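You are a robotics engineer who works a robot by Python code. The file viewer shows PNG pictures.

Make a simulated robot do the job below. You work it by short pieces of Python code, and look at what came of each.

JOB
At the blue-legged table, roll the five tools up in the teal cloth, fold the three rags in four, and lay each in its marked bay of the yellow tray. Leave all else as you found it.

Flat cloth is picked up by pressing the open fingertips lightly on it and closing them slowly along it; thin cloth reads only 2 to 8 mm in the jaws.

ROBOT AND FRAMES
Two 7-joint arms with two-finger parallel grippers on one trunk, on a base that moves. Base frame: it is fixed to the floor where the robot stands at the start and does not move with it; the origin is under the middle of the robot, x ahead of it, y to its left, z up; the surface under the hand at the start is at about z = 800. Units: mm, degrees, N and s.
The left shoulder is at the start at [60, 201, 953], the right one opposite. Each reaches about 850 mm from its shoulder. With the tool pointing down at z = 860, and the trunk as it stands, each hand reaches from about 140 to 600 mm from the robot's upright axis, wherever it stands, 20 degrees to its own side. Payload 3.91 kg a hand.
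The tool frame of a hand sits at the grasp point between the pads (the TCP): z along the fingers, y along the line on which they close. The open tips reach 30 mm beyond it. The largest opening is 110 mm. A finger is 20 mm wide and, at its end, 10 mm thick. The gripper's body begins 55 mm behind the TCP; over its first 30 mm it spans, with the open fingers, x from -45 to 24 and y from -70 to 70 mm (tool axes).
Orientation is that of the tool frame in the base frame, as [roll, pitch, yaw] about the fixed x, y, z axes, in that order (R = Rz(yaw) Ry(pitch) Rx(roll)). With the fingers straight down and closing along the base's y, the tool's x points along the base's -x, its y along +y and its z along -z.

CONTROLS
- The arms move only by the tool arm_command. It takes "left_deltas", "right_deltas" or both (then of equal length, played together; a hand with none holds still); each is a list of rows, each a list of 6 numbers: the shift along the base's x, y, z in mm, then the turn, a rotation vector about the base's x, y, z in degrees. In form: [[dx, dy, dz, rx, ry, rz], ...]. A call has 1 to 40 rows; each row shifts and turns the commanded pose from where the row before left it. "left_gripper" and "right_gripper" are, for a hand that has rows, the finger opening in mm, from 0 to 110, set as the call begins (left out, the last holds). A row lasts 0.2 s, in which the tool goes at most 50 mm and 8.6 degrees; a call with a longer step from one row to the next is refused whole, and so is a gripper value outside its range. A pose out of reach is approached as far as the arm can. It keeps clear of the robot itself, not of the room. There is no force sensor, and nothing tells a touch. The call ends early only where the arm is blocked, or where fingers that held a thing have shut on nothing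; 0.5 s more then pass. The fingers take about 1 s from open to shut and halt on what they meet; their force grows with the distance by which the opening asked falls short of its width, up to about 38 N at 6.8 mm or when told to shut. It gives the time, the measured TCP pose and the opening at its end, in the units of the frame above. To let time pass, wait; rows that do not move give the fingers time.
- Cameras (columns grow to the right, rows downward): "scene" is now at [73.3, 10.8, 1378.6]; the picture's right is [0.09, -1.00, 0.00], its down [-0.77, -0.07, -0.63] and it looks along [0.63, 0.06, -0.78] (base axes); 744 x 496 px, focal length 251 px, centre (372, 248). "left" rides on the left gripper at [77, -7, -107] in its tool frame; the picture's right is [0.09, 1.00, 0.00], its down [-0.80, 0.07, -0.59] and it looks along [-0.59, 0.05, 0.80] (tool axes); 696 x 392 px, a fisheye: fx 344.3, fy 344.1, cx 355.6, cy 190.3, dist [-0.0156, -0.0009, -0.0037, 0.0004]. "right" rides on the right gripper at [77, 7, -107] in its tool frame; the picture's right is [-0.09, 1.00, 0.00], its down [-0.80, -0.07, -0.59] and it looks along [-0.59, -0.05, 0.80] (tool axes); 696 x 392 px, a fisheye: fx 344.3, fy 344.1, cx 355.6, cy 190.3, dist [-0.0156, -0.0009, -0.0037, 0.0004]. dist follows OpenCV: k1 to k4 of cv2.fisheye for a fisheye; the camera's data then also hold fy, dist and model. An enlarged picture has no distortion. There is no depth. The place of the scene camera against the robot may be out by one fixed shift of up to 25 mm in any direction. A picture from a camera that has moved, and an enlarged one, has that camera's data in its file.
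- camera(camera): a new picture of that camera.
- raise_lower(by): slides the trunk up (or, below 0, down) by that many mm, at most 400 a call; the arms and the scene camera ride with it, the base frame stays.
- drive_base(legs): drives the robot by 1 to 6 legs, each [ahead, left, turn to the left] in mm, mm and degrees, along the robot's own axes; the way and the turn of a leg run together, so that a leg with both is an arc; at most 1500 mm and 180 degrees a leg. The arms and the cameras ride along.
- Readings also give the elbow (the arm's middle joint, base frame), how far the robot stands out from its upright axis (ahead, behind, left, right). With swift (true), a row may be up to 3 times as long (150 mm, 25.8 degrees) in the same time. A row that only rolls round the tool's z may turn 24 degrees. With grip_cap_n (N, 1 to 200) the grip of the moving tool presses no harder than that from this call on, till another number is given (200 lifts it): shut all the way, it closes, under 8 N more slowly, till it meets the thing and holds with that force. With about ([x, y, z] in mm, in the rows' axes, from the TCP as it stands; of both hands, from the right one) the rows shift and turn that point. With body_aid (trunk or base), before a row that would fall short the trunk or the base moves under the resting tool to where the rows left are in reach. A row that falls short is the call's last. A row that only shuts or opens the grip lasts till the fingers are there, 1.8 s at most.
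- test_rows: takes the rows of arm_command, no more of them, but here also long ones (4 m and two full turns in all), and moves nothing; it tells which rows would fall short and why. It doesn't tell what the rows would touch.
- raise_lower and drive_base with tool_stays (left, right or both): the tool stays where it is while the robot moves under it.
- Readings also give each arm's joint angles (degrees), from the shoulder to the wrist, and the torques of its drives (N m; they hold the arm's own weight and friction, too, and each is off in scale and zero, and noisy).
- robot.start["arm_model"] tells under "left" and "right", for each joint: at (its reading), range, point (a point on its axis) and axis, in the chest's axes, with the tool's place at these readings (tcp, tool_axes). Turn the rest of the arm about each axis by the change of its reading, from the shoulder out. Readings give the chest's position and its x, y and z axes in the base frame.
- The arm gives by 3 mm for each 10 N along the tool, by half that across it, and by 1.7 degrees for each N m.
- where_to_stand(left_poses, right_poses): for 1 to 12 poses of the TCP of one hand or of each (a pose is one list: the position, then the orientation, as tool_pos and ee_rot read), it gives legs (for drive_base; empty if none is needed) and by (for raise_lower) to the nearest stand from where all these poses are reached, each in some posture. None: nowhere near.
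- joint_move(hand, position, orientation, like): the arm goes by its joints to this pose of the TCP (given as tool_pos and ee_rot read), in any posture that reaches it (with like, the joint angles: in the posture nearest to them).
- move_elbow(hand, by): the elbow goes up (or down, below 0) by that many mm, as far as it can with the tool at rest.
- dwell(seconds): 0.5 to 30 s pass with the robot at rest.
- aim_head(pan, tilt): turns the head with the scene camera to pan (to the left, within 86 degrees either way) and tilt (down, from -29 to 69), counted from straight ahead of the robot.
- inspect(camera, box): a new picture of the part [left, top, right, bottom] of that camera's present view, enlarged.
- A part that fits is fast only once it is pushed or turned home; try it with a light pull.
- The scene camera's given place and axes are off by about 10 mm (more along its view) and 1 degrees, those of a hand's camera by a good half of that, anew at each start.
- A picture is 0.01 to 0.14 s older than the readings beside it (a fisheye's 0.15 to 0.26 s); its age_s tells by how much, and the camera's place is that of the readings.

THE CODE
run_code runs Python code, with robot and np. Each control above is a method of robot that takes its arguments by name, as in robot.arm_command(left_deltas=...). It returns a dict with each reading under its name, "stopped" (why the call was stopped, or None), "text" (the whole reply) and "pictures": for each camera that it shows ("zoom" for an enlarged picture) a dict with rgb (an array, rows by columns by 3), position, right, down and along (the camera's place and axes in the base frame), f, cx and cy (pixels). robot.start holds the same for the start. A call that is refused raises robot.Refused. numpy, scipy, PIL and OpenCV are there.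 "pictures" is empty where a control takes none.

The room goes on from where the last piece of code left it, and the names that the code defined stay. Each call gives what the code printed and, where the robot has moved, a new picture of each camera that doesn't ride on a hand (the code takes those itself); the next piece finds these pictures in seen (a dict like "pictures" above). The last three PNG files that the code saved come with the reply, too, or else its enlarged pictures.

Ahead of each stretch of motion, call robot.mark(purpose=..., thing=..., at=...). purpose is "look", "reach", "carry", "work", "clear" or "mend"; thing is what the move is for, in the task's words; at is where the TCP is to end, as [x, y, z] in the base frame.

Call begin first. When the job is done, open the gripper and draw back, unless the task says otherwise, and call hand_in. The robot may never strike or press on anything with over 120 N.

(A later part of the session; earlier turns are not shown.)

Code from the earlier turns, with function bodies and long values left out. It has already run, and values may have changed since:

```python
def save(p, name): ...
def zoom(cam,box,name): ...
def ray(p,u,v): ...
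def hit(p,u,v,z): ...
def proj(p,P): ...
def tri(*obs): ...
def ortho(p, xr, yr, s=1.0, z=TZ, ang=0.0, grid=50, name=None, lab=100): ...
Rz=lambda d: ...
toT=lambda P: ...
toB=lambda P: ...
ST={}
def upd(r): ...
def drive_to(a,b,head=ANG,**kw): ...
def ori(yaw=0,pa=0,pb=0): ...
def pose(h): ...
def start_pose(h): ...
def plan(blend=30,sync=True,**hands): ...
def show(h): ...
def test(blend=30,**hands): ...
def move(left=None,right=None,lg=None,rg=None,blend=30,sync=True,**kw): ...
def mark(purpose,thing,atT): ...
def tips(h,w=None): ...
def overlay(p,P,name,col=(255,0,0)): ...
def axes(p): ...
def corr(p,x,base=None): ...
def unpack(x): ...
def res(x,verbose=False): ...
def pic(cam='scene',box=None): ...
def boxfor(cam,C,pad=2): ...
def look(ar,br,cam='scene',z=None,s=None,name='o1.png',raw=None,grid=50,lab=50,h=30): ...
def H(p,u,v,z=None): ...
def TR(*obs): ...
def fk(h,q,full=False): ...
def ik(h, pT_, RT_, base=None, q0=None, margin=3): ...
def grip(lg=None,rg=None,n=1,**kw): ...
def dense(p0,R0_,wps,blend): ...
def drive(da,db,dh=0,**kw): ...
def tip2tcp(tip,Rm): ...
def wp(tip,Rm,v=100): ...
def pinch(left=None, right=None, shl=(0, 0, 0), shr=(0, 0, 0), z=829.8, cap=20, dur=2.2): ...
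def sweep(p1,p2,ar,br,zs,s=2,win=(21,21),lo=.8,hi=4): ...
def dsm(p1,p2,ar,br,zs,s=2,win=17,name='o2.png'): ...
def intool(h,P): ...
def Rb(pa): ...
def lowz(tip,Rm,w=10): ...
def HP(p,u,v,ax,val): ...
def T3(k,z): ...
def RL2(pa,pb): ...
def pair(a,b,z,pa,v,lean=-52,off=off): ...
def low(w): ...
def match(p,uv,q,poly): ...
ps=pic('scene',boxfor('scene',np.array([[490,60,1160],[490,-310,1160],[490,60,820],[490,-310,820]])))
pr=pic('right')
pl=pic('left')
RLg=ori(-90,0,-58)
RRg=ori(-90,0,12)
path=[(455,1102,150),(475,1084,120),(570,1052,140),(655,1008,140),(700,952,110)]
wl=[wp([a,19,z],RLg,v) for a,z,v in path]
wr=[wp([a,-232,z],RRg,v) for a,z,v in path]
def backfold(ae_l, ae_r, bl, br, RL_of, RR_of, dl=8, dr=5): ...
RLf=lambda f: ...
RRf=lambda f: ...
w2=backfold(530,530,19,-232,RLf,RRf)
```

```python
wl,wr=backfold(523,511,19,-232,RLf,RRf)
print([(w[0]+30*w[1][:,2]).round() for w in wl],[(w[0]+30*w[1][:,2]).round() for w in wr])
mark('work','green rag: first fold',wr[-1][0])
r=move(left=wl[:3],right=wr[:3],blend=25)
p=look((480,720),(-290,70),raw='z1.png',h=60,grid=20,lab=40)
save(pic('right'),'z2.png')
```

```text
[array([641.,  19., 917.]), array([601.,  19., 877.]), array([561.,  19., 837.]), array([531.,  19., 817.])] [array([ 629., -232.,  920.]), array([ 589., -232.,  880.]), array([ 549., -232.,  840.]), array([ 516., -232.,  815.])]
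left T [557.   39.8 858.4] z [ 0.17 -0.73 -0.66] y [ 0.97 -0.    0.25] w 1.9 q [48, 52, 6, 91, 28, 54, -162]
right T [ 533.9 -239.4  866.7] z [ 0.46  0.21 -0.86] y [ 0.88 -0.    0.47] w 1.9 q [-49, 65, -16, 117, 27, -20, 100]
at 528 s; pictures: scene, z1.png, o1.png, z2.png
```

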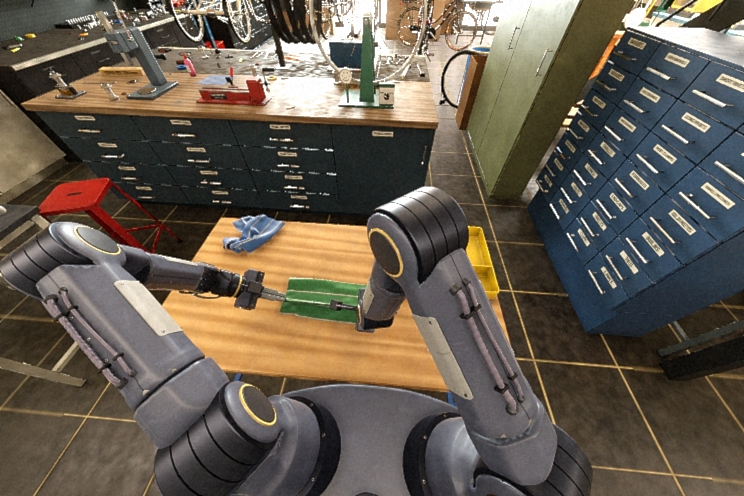

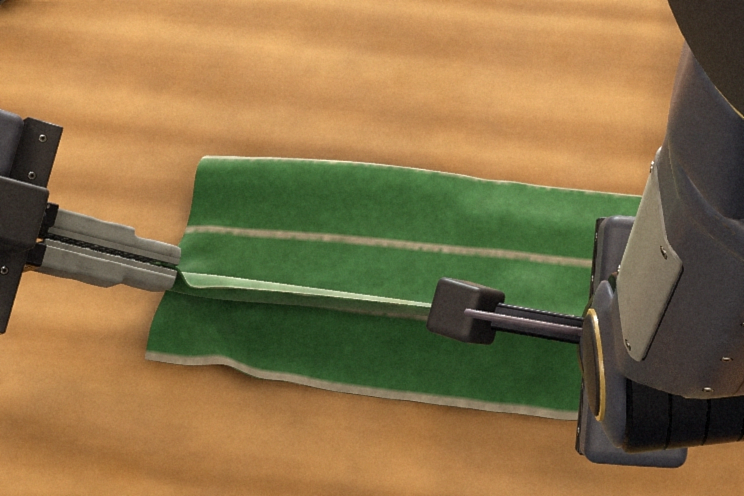

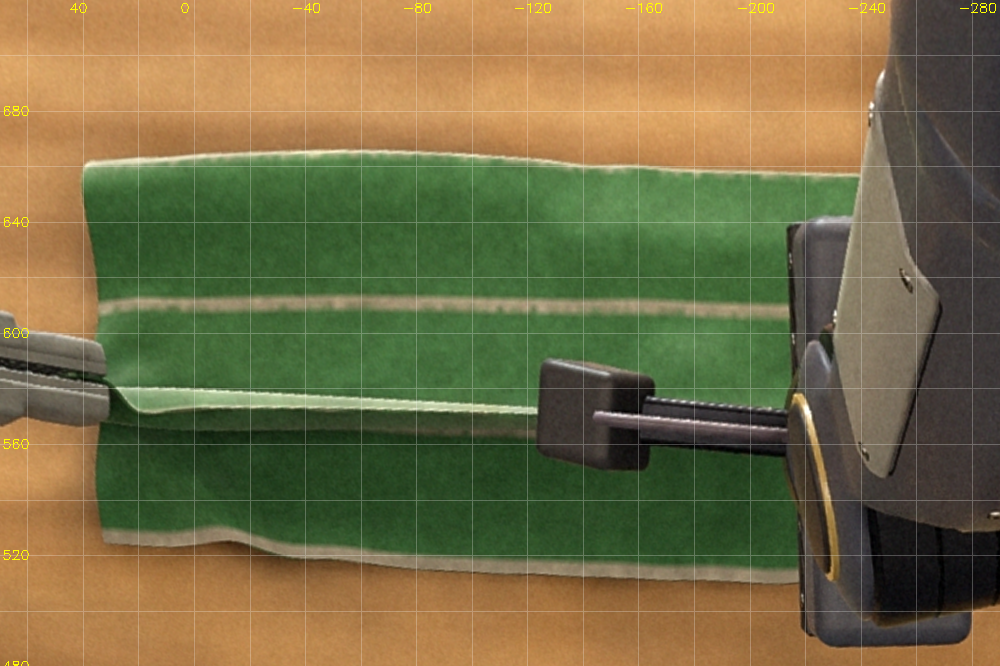

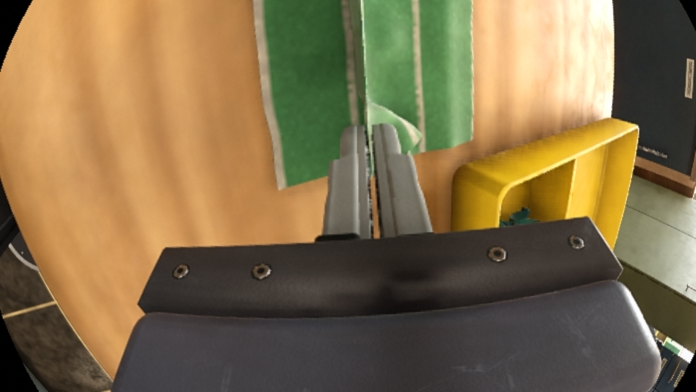

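```python
wl=[wp([536,19,826],Rb(16)@ori(-90,0,-46),70),wp([517,19,816],Rb(17)@ori(-90,0,-44),50)]
wr=[wp([528,-232,824],Rb(33)@ori(-90,0,12),70),wp([511,-232,813],Rb(37)@ori(-90,0,12),50)]
print(lowz([511,-232,813],wr[-1][1],16),lowz([517,19,816],wl[-1][1],16))
test(left=wl,right=wr,blend=8)
r=move(left=wl,right=wr,blend=8)
p=look((480,720),(-290,70),raw='z1.png',h=60,name=None)
save(pic('right',[230,20,500,230]),'z2.png')
```

```text
(np.float64(829.8), np.float64(800.5)) (np.float64(838.1), np.float64(804.1))
6 rows: every row is in reach
left T [511.9  39.1 838.2] z [ 0.2  -0.7  -0.69] y [ 0.96 -0.01  0.29] w 1.9 q [61, 52, 18, 100, 17, 43, -163]
right T [ 492.7 -239.8  837. ] z [ 0.59  0.21 -0.78] y [0.8 0.  0.6] w 1.9 q [-54, 75, -12, 123, 30, -41, 105]
at 530 s; pictures: scene, z1.png, z2.png
```

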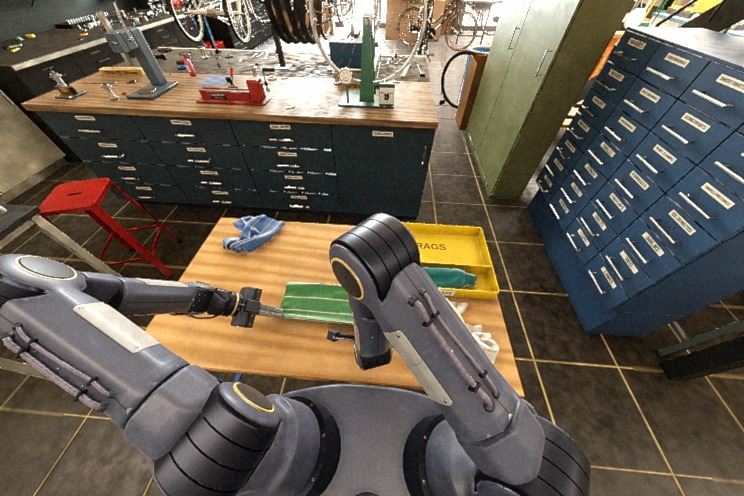

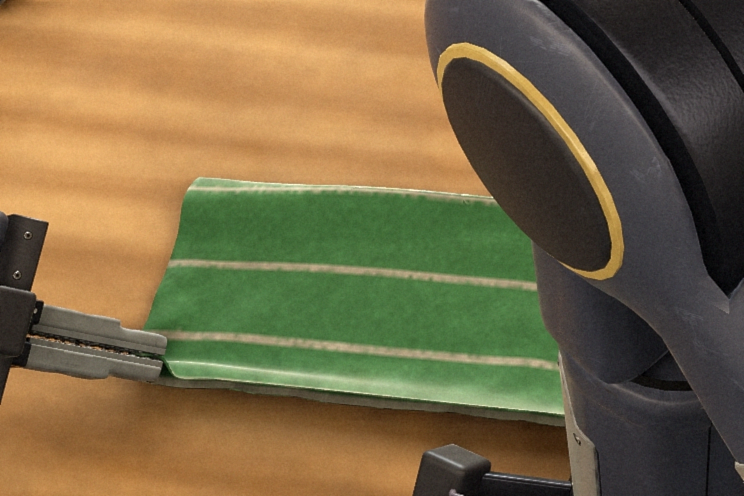

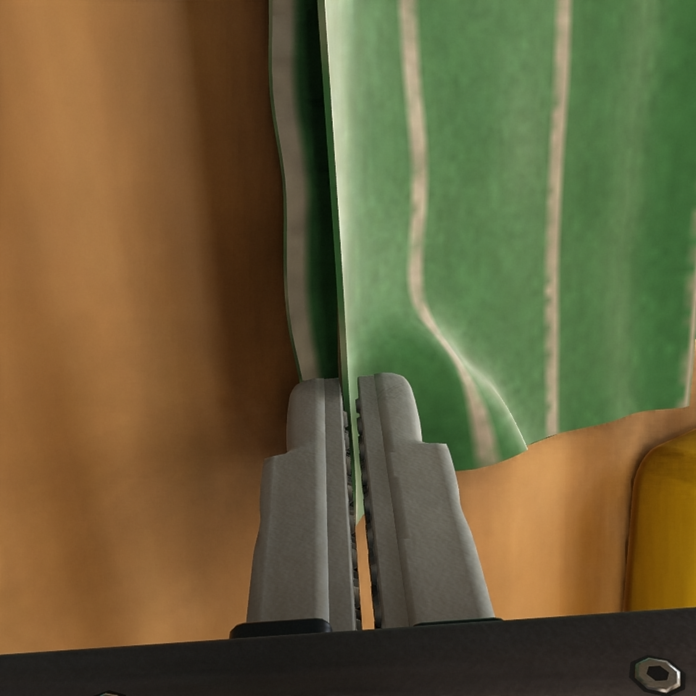

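```python
RLp=Rb(38)@ori(0); RRp=ori(0)
wr=[wp([495,-233,826],Rb(37)@ori(-90,0,12),70),wp([500,-225,880],Rb(25)@ori(-80,0,8),150),wp([615,-125,905],ori(0),170)]
wl=[wp([503,33,826],Rb(17)@ori(-90,0,-44),70),wp([495,45,880],Rb(17)@ori(-75,0,-35),150),wp([510,10,900],Rb(25)@ori(-30,0,-15),170)]
wr2=[wp([628,-111,850],RRp,100),wp([628,-111,803],RRp,100)]; wl2=[wp([543,-111,855],RLp,100),wp([543,-111,809],RLp,100)]
test(left=wl+wl2,right=wr+wr2,blend=20)
for nm,h,tip_,Rm in[('Lsq','left',[905,-540,935],Rb(70)@ori(-90,0,-38)),('Lend','left',[812,-540,838],Rb(21)@ori(-90,0,-38)),('Rsq','right',[910,-630,930],Rb(70)@ori(-90)),('Rend','right',[812,-630,835],Rb(21)@ori(-90))]:
    print(nm,ik(h,tip2tcp(tip_,Rm),Rm))
```

```text
25 rows: every row is in reach
Lsq (array([ -13.,  105.,   53.,   26.,    8.,   -3., -163.]), 0.0)
Lend (array([-23., 102.,   4.,  17.,  12.,  39., -87.]), 0.0)
Rsq (array([  1.,  69., -33.,  71., -26., -36., 118.]), 0.0)
Rend (array([  5.,  66., -23.,  62.,  13.,  29.,  67.]), 0.0)
at 530 s; pictures: scene
```

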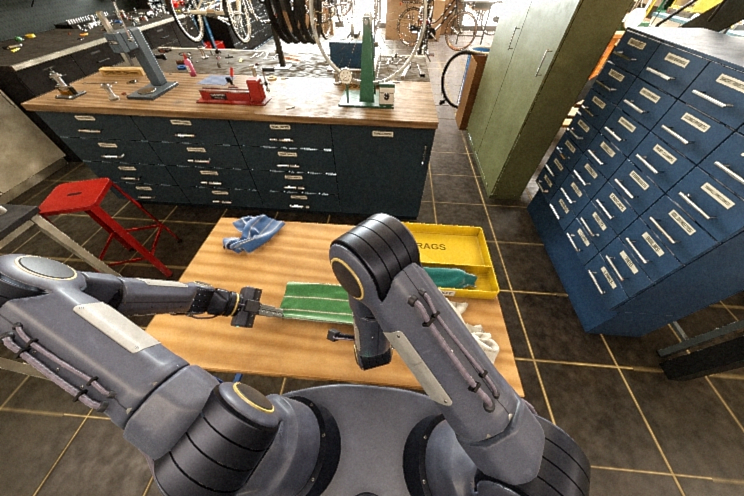

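```python
mark('clear','green rag',wr[-1][0])
grip(lg=16,rg=16,n=2)
r=move(left=wl,right=wr,blend=20)
p=look((470,690),(-290,70),cam='right',raw='z1.png',h=20,grid=20,lab=40)
save(pic('left'),'z2.png')
```

```text
t 530.5 w 15.9 15.9
left T [499.   17.8 927.5] z [ 0.41 -0.26 -0.87] y [0.55 0.83 0.01] w 15.9 q [54, 26, 20, 130, 38, 6, -113]
right T [ 613.4 -126.9  935.9] z [-0. -0. -1.] y [ 0.  1. -0.] w 15.9 q [-49, 75, -20, 61, 5, 58, 39]
at 534 s; pictures: scene, z1.png, o1.png, z2.png
```

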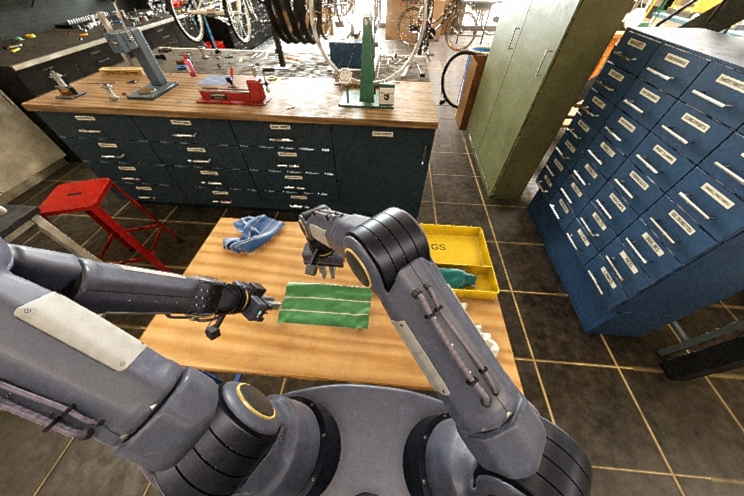

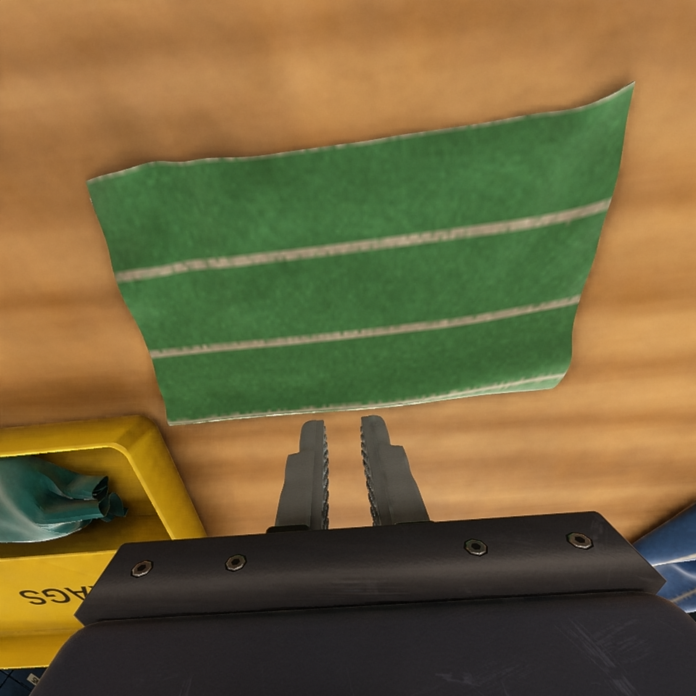

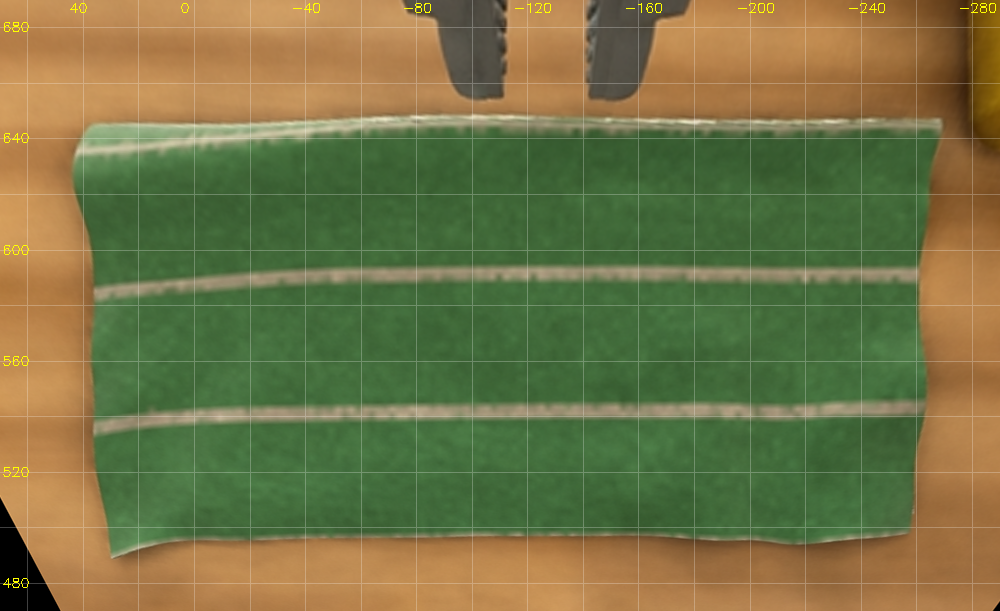

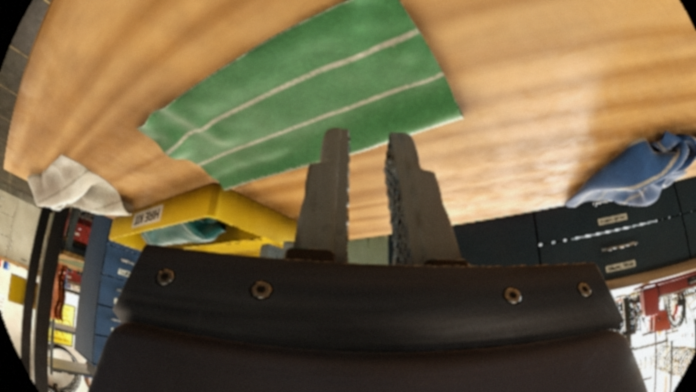

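```python
def pinch2(tl,Rl,tr,Rr,op=64,dur=2.6,cap=20,up=45):
    tl=np.array(tl,float);tr=np.array(tr,float)
    r=move(left=[wp(tl+[0,0,up],Rl,150),wp(tl+[0,0,12],Rl,90),wp(tl,Rl,30)],right=[wp(tr+[0,0,up],Rr,150),wp(tr+[0,0,12],Rr,90),wp(tr,Rr,30)],lg=op,rg=op,blend=10)
    if r['bad']: return r
    n=int(dur/.2); upd(robot.arm_command(left_deltas=[[0]*6]*n,right_deltas=[[0]*6]*n,left_gripper=0,right_gripper=0,grip_cap_n=7)); print('w',ST['left_grip_width'],ST['right_grip_width'])
    grip(lg=0,rg=0,grip_cap_n=cap); return r
mark('reach','green rag: centre line of the strip',[622,-112.5,830])
r=pinch2([543,-112.5,806.8],RLp,[622,-112.5,800.5],RRp)
save(pic('right',[130,0,580,260]),'z1.png'); save(pic('left',[130,0,580,260]),'z2.png')
```

```text
left T [ 525.5 -112.5  832.5] z [ 0.61 -0.   -0.79] y [0.01 1.   0.01] w 64.3 q [53, 78, 41, 135, 19, -72, -78]
right T [ 620.8 -112.7  833.3] z [-0. -0. -1.] y [-0.  1. -0.] w 64.3 q [-46, 89, -19, 52, 5, 53, 39]
w 3.8 5.1
t 544.5 w 3.5 4.6
at 545 s; pictures: scene, z1.png, z2.png
```

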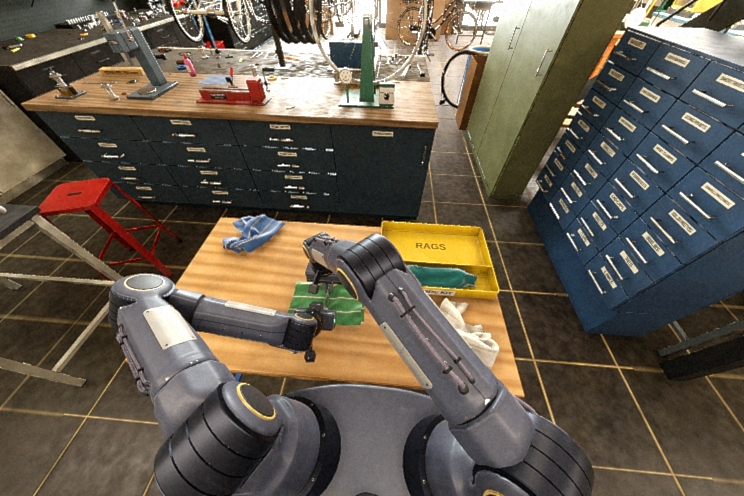

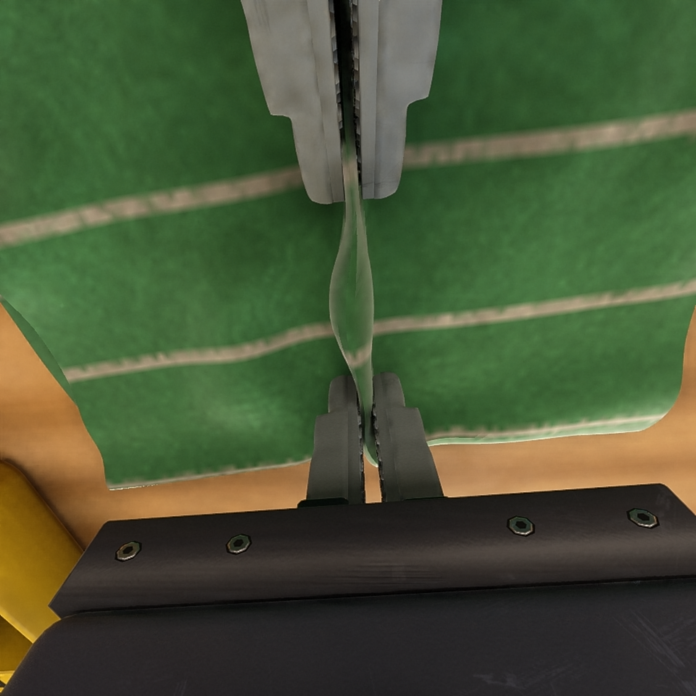

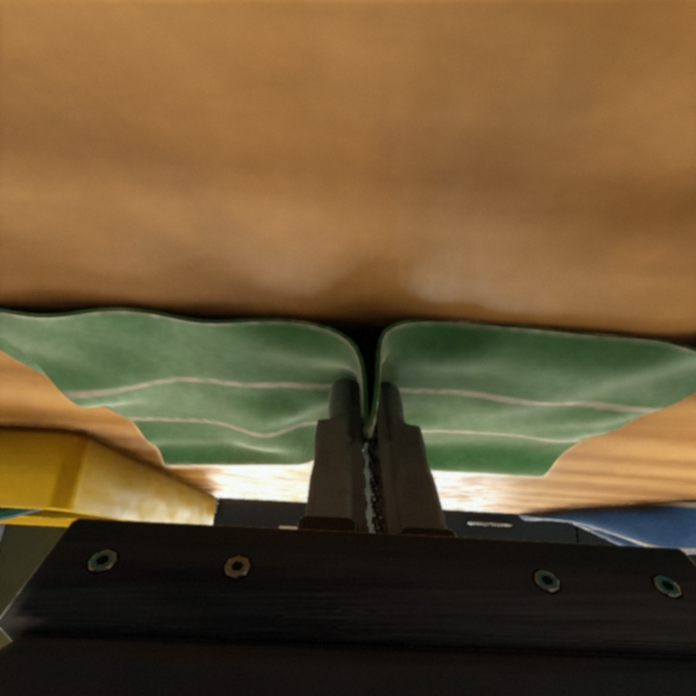

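```python
def pair2(a,b,z,yaw,pa,v,off=(0,79,6.3),lean=-38):
    G=Rb(pa)@Rz(yaw); t=np.array([a,b,z],float)
    return wp(t+G@np.array(off),G@ori(-90,0,lean),v), wp(t,G@ori(-90),v)
bt=-632
W=[pair2(622,-114,870,90,0,80),pair2(630,-135,965,85,0,120),pair2(700,-380,1000,30,10,190),pair2(850,-590,995,0,45,180),pair2(918,bt,975,0,70,120),
   pair2(918,bt,925,0,70,80),pair2(888,bt,900,0,55,80),pair2(848,bt,864,0,36,80),pair2(812,bt,832,0,24,60)]
wl=[w[0] for w in W]; wr=[w[1] for w in W]
rows,_=plan(25,True,left=wl,right=wr); print(len(rows['left']))
test(left=wl,right=wr,blend=25)
for a_,b_ in list(zip(wl,wr))[4:]: print(low(a_),low(b_),ik('left',a_[0],a_[1]))
```

```text
38
38 rows: every row is in reach
[ 839. -482.  929.] [ 814. -677.  938.] (array([ -19.,   99.,   34.,   23.,  -18.,    0., -115.]), 0.0)
[ 839. -482.  879.] [ 814. -677.  888.] (array([-26., 107., -16.,  12., -71., -10., -11.]), 0.4)
[ 800. -482.  876.] [ 778. -677.  891.] (array([ -21.,  101.,   21.,   23.,   -8.,    8., -104.]), 0.0)
[ 757. -482.  870.] [ 741. -677.  892.] (array([-22., 100.,  18.,  21.,  -8.,  24., -89.]), 0.0)
[ 724. -482.  857.] [ 713. -677.  881.] (array([-21., 102.,  19.,  20.,  -7.,  33., -83.]), 0.0)
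at 545 s; pictures: scene
```

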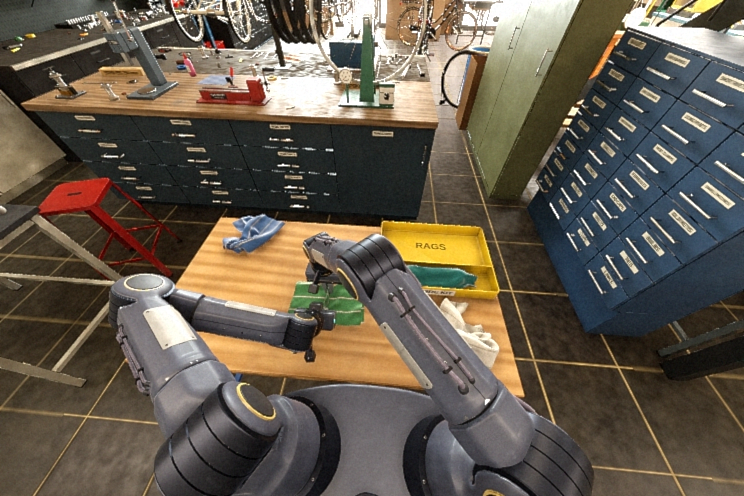

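```python
mark('work','green rag: second fold',wr[1][0])
r=move(left=wl[:2],right=wr[:2],blend=25)
save(pic('left',[130,0,580,260]),'z3.png')
mark('carry','green rag',wr[-1][0])
if not r['bad'] and min(ST['left_grip_width'],ST['right_grip_width'])>3:
    r=move(left=wl[2:5],right=wr[2:5],blend=40)
p=look((860,1000),(-680,-440),raw='z1.png',h=170,name=None)
pr2=pic('right',[130,0,560,260]); save(pr2,'z2.png')
```

```text
left T [ 534.3 -127.   996.5] z [ 0.61 -0.05 -0.79] y [0.09 1.   0.  ] w 3.5 q [51, 50, 71, 141, 60, -64, -88]
right T [ 628.7 -136.2  995.5] z [-0.01  0.   -1.  ] y [ 0.09  1.   -0.  ] w 4.6 q [-49, 70, -21, 58, 5, 66, 42]
left T [ 891.7 -537.6  985.8] z [ 0.74 -0.62 -0.27] y [ 0.34 -0.01  0.94] w 3.5 q [-19, 99, 33, 23, 0, 0, -133]
right T [ 888.7 -633.9  985.8] z [ 0.94  0.   -0.34] y [ 0.34 -0.    0.94] w 4.1 q [35, 63, 33, 72, -3, -20, 41]
at 553 s; pictures: scene, z3.png, z1.png, z2.png
```

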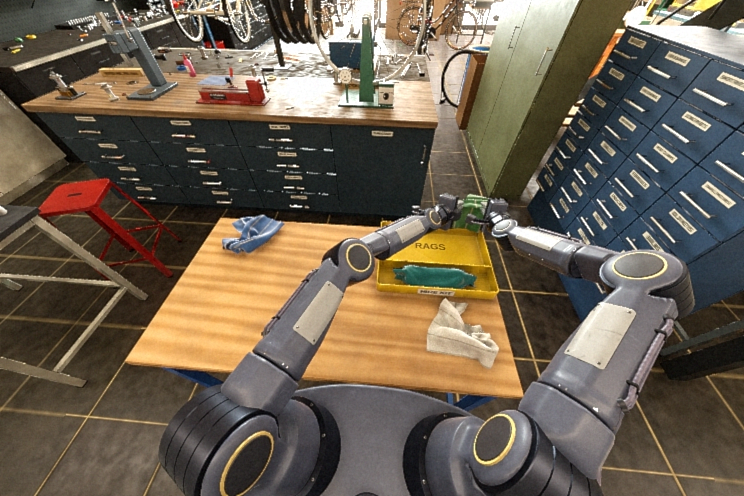

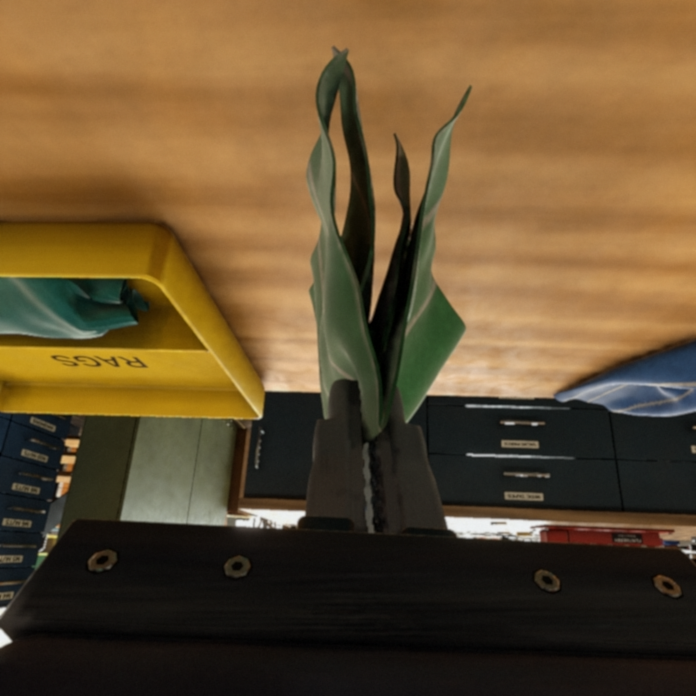

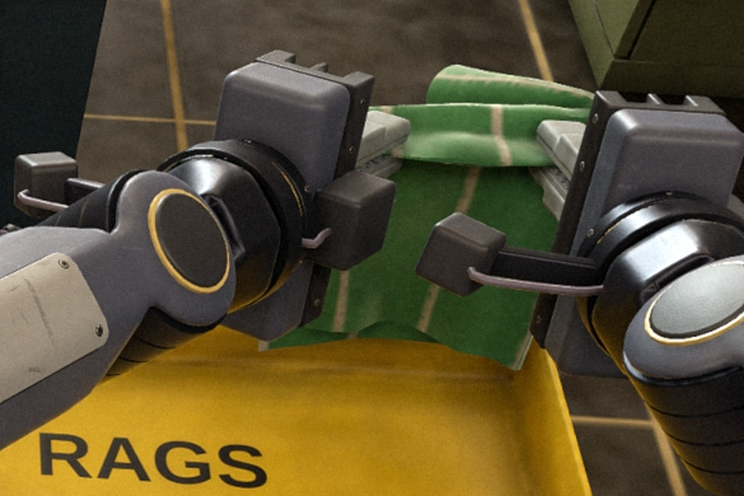

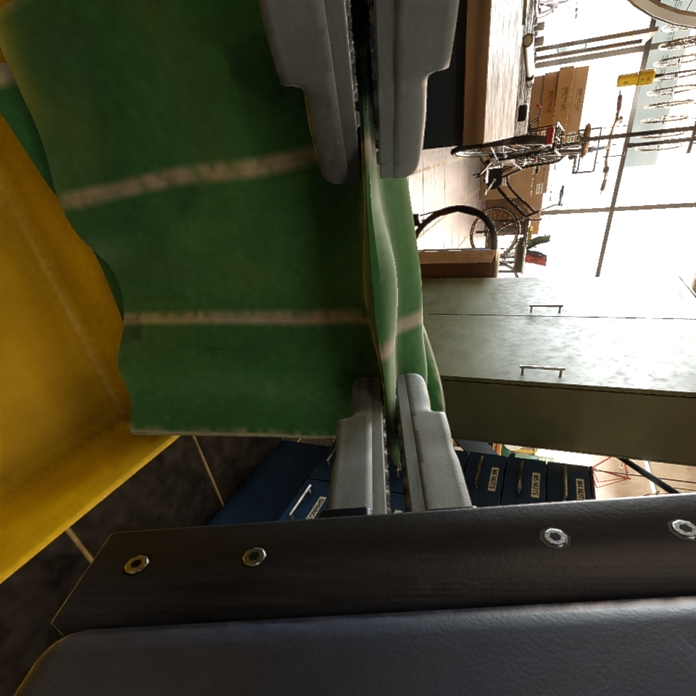

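```python
for s,t in[((518,370),(132,433)),((420,333),(124,318)),((340,330),(63,203))]: print(TR((p,*s),(pr2,*t)))
print('rim',H(p,230,328,845),H(p,200,333,845))
pl2=pic('left',[130,0,580,260]); save(pl2,'z1.png')
```

```text
(array([ 913.9, -666.5,  826.5]), [1.5, 1.5])
(array([ 940.8, -617. ,  823.2]), [2.7, 2.7])
(array([ 910.9, -563.7,  853.9]), [3.6, 3.6])
rim [ 911.7 -511.   845. ] [ 906.6 -495.1  845. ]
at 555 s; pictures: z1.png
```

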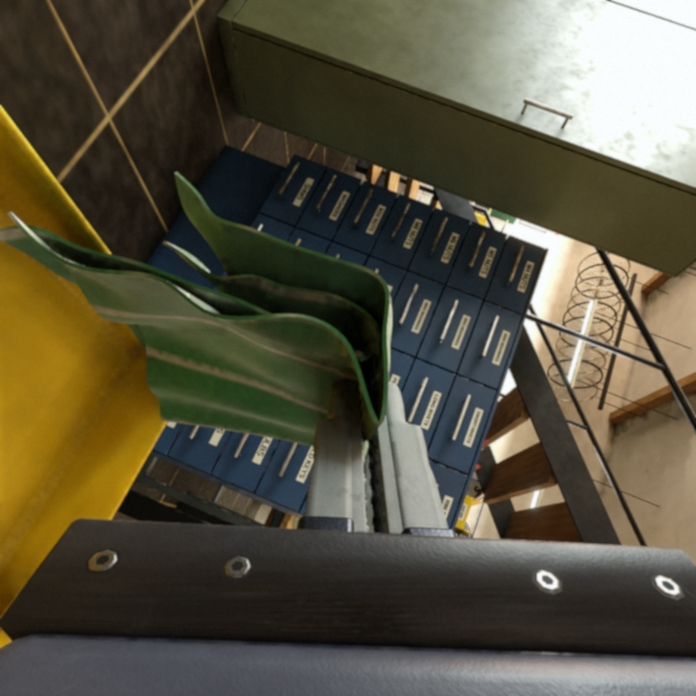

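```python
for s,t in[((518,370),(163,420)),((420,333),(148,350)),((340,330),(100,315)),((265,350),(10,213))]: print(TR((p,*s),(pl2,*t)))
for s,t in[((132,433),(163,420)),((124,318),(148,350)),((63,203),(100,315))]: print(TR((pr2,*s),(pl2,*t)))
print('rim',H(pl2,0,105,845),H(pl2,105,245,845))
```

```text
(array([ 888.1, -652.1,  856.9]), [3.8, 3.8])
(array([ 913.4, -608.1,  853.8]), [4.0, 4.0])
(array([ 907.5, -565.8,  857. ]), [3.2, 3.2])
(array([ 921.4, -537.9,  826.1]), [5.0, 5.0])
(array([ 889.8, -646.9,  863.6]), [0.4, 0.4])
(array([ 914.1, -604.4,  860. ]), [0.3, 0.3])
(array([ 907.4, -561.8,  863.9]), [0.1, 0.1])
rim [ 938.7 -508.8  845. ] [ 939.2 -564.3  845. ]
at 555 s; pictures: none, as the robot has not moved
```

```python
for b_ in(-632,-590,-550,-510,-470):
    out=[]
    for a_ in(930,950,965,980):
        for pa_ in (60,75):
            w=pair2(a_,b_,935,0,pa_,100); q,e=ik('left',w[0][0],w[0][1]); out.append((a_,pa_,int(q[3]),round(e)))
    print(b_,out)
```

```text
-632 [(930, 60, 12, 12), (930, 75, 12, 5), (950, 60, 12, 28), (950, 75, 12, 22), (965, 60, 12, 41), (965, 75, 12, 35), (980, 60, 12, 54), (980, 75, 12, 47)]
-590 [(930, 60, 20, 0), (930, 75, 26, 0), (950, 60, 12, 11), (950, 75, 12, 4), (965, 60, 12, 24), (965, 75, 12, 17), (980, 60, 12, 36), (980, 75, 12, 30)]
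-550 [(930, 60, 32, 0), (930, 75, 37, 0), (950, 60, 17, 0), (950, 75, 25, 0), (965, 60, 12, 9), (965, 75, 12, 2), (980, 60, 12, 22), (980, 75, 12, 15)]
-510 [(930, 60, 40, 0), (930, 75, 44, 0), (950, 60, 29, 0), (950, 75, 34, 0), (965, 60, 16, 0), (965, 75, 24, 0), (980, 60, 12, 10), (980, 75, 12, 3)]
-470 [(930, 60, 45, 0), (930, 75, 49, 0), (950, 60, 36, 0), (950, 75, 40, 0), (965, 60, 26, 0), (965, 75, 32, 0), (980, 60, 12, 1), (980, 75, 21, 0)]
at 555 s; pictures: none, as the robot has not moved
```

```python
W=[pair2(972,-475,985,0,65,150),pair2(972,-475,934,0,65,90),pair2(915,-560,918,0,62,100),pair2(890,bt,902,0,55,90),pair2(848,bt,864,0,36,80),pair2(812,bt,832,0,24,60)]
wl=[w[0] for w in W]; wr=[w[1] for w in W]
test(left=wl,right=wr,blend=15)
r=move(left=wl[:2],right=wr[:2],blend=15)
pr2=pic('right',[130,0,560,260]); save(pr2,'z2.png'); pl2=pic('left',[100,0,560,260]); save(pl2,'z1.png')
```

```text
25 rows: every row is in reach
left T [ 946.3 -379.6  947.1] z [ 0.71 -0.62 -0.33] y [ 0.42 -0.01  0.91] w 3.5 q [-1, 98, 50, 23, -6, 15, -147]
right T [ 943.5 -475.8  946.9] z [ 0.91 -0.   -0.42] y [ 0.42 -0.    0.91] w 4.1 q [6, 74, 11, 56, 28, -20, 34]
at 558 s; pictures: scene, z2.png, z1.png
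```

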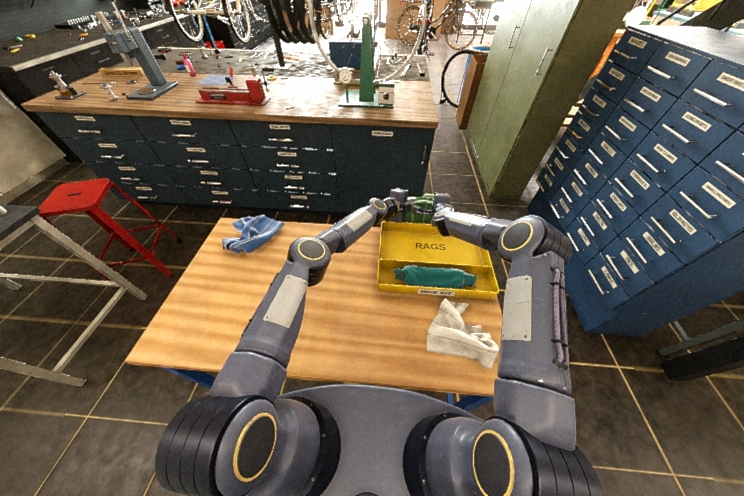

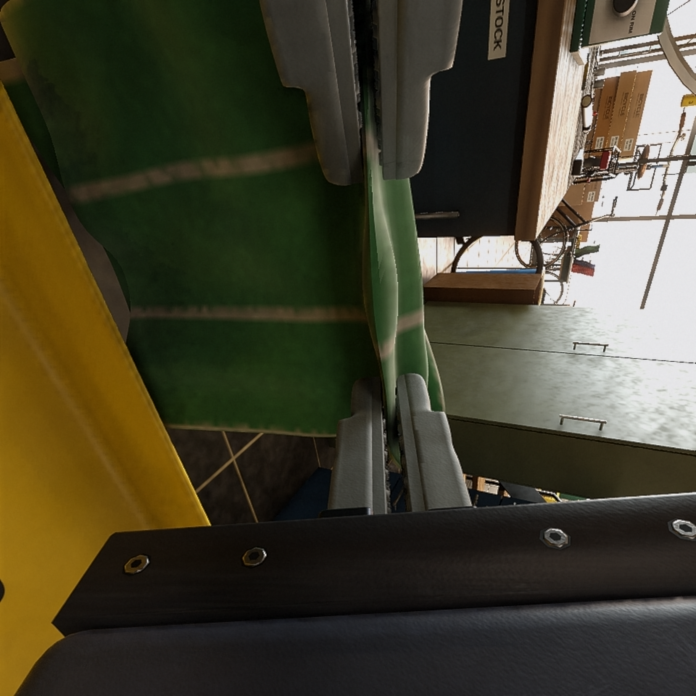

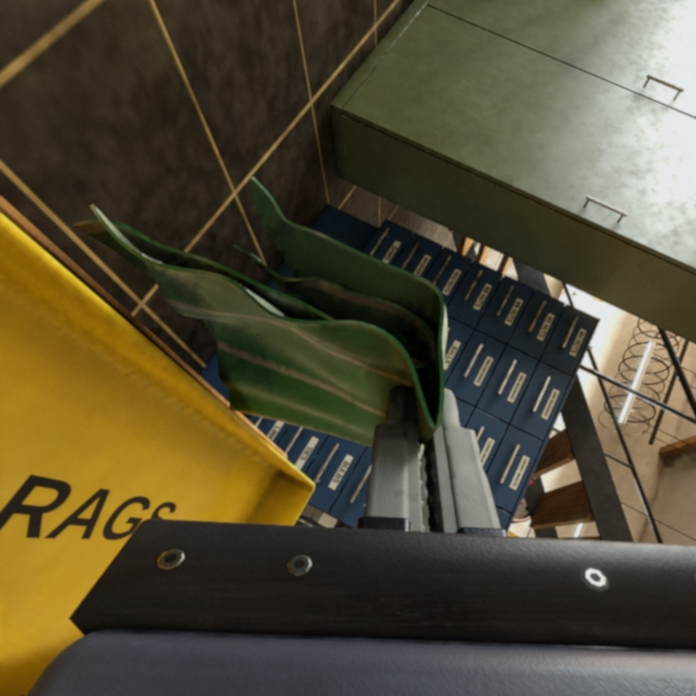

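```python
r=move(left=wl[2:5],right=wr[2:5],blend=15)
p=look((730,960),(-690,-440),raw='z3.png',h=80,name=None)
pr2=pic('right',[130,0,560,260]); save(pr2,'z2.png'); pl2=pic('left',[100,0,560,260]); save(pl2,'z1.png')
```

```text
left T [ 831.7 -538.7  889. ] z [ 0.46 -0.62 -0.64] y [ 0.81 -0.01  0.59] w 3.5 q [-25, 100, 2, 21, 15, 25, -96]
right T [ 829.2 -635.2  888.6] z [ 0.59  0.   -0.81] y [ 0.81 -0.    0.59] w 4.1 q [8, 62, -17, 68, 28, 12, 48]
at 562 s; pictures: scene, z3.png, z2.png, z1.png
```

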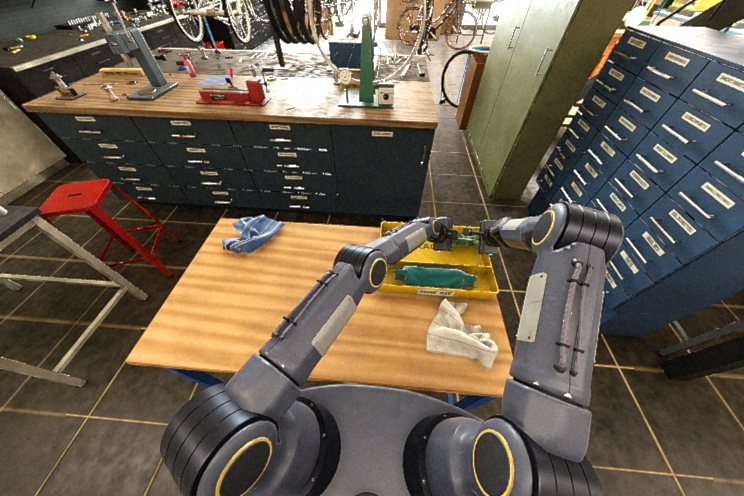

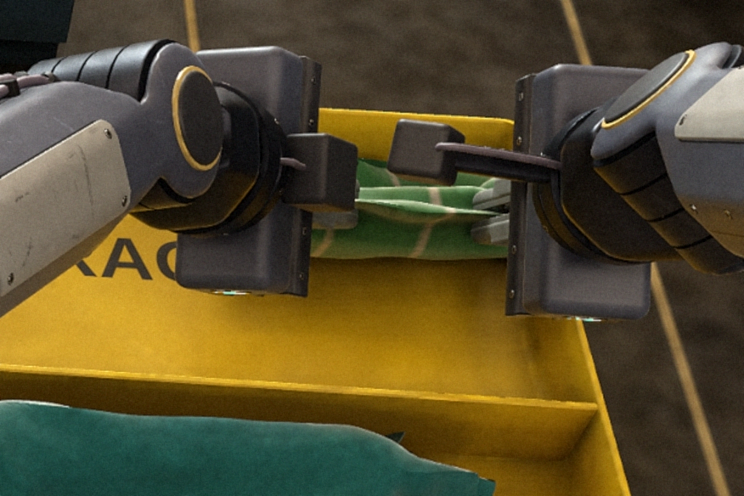

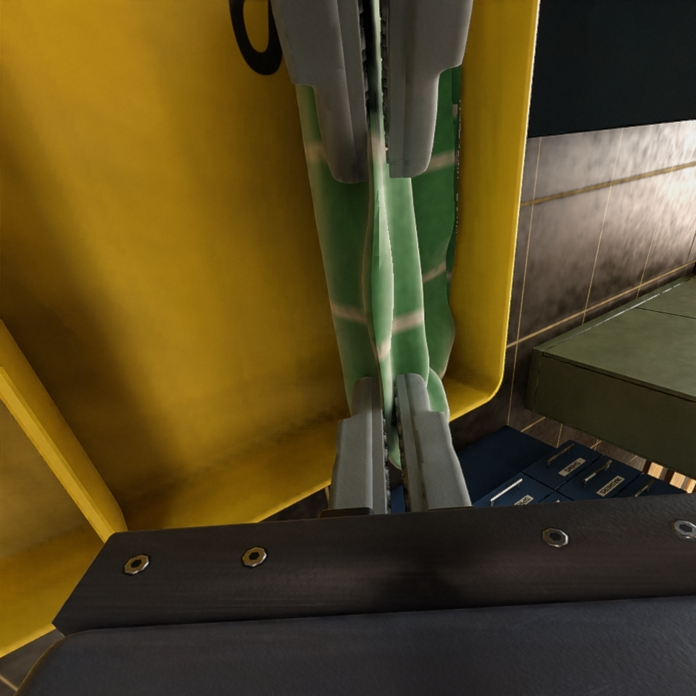

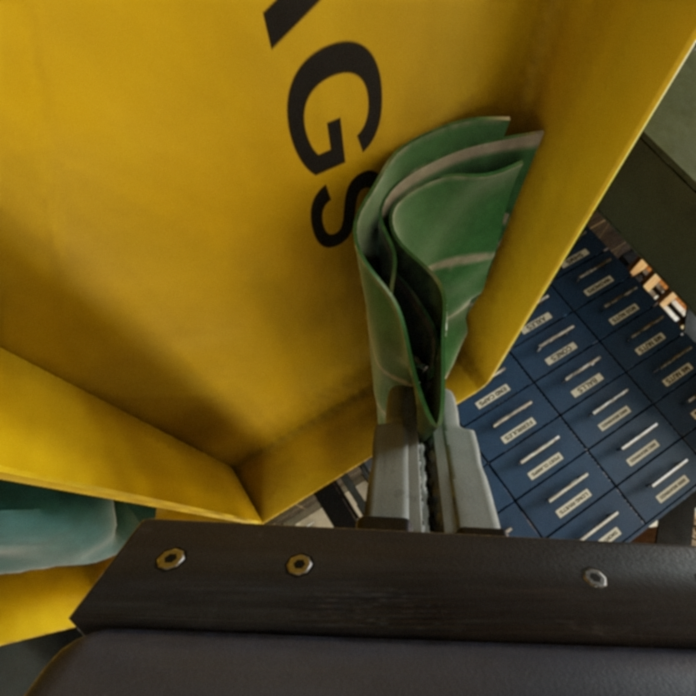

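```python
W=[pair2(820,bt,840,0,27,70),pair2(803,bt,830,0,24,60)]
wl=[w[0] for w in W]; wr=[w[1] for w in W]
print(low(wl[-1]),low(wr[-1]))
r=move(left=wl,right=wr,blend=10)
pl2=pic('left',[100,0,560,260]); save(pl2,'z1.png')
if not r['bad']:
    mark('clear','green rag',[720,-600,960])
    grip(lg=24,rg=24,n=2)
    W=[pair2(782,bt,842,0,24,60),pair2(765,bt+5,880,0,22,120)]
    wl=[w[0] for w in W]+[wp([650,-430,980],Rb(10)@ori(-80,0,-25),200)]; wr=[w[1] for w in W]+[wp([680,-610,980],Rb(5)@ori(-80),200)]
    r=move(left=wl,right=wr,blend=15)
p=look((730,960),(-690,-440),raw='z2.png',h=40,grid=20,lab=40,z=803)
```

```text
[ 715. -482.  855.] [ 704. -677.  879.]
left T [ 792.  -537.9  858.7] z [ 0.32 -0.62 -0.72] y [ 0.91 -0.01  0.41] w 3.5 q [-24, 99, 3, 27, 16, 30, -91]
right T [ 789.4 -634.6  857.2] z [ 0.41 -0.   -0.91] y [ 0.91 -0.01  0.41] w 3.8 q [3, 65, -27, 68, 26, 22, 55]
t 565.6 w 24.3 24.0
left T [ 645.7 -417.9 1007.8] z [ 0.15 -0.43 -0.89] y [0.98 0.15 0.1 ] w 24.3 q [-38, 54, -13, 84, 19, 33, -68]
right T [ 675.6 -610.5 1010.9] z [ 0.08 -0.   -1.  ] y [0.98 0.17 0.08] w 24.0 q [-17, 43, -42, 84, 11, 51, 59]
at 568 s; pictures: scene, z1.png, z2.png, o1.png
```

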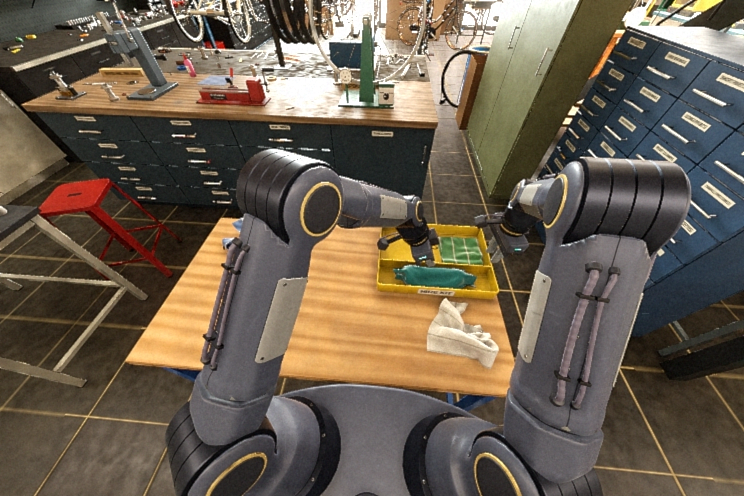

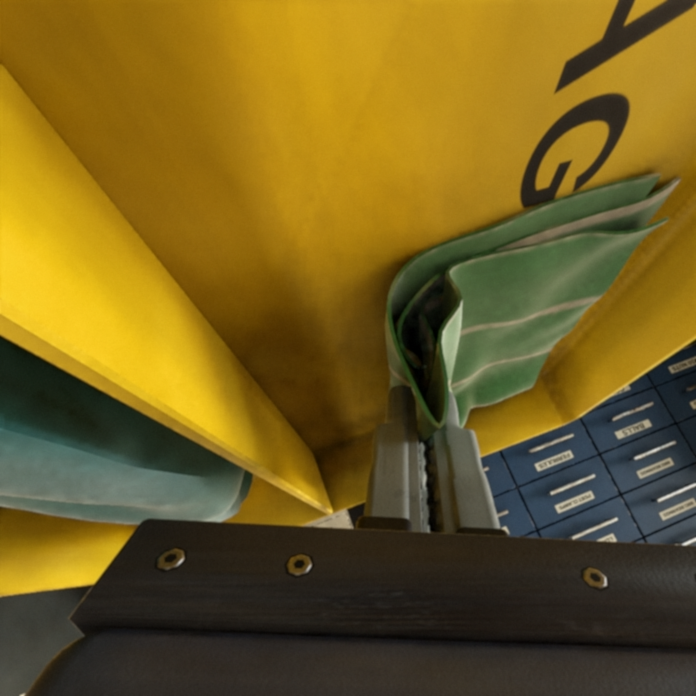

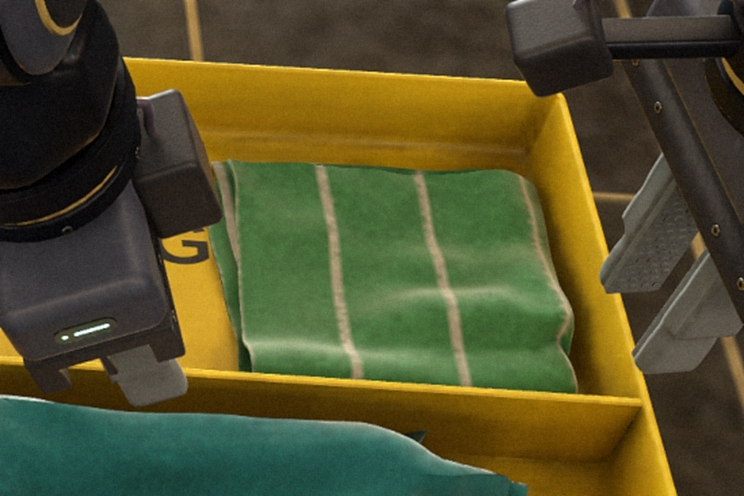

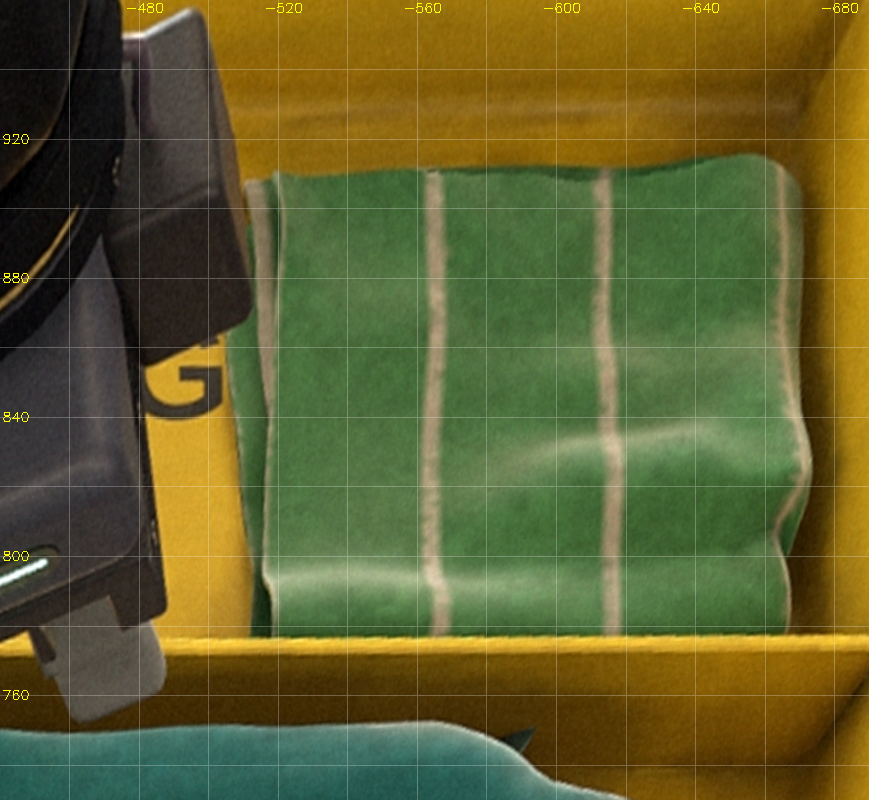

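```python
ps=look((400,660),(-700,-410),raw='z1.png',h=40,name=None)
pl=look((400,660),(-700,-410),cam='left',raw='z2.png',h=40,name=None)
pr=look((400,660),(-700,-410),cam='right',raw='z3.png',h=40,name=None)
```

```text
at 568 s; pictures: z1.png, z2.png, z3.png
```

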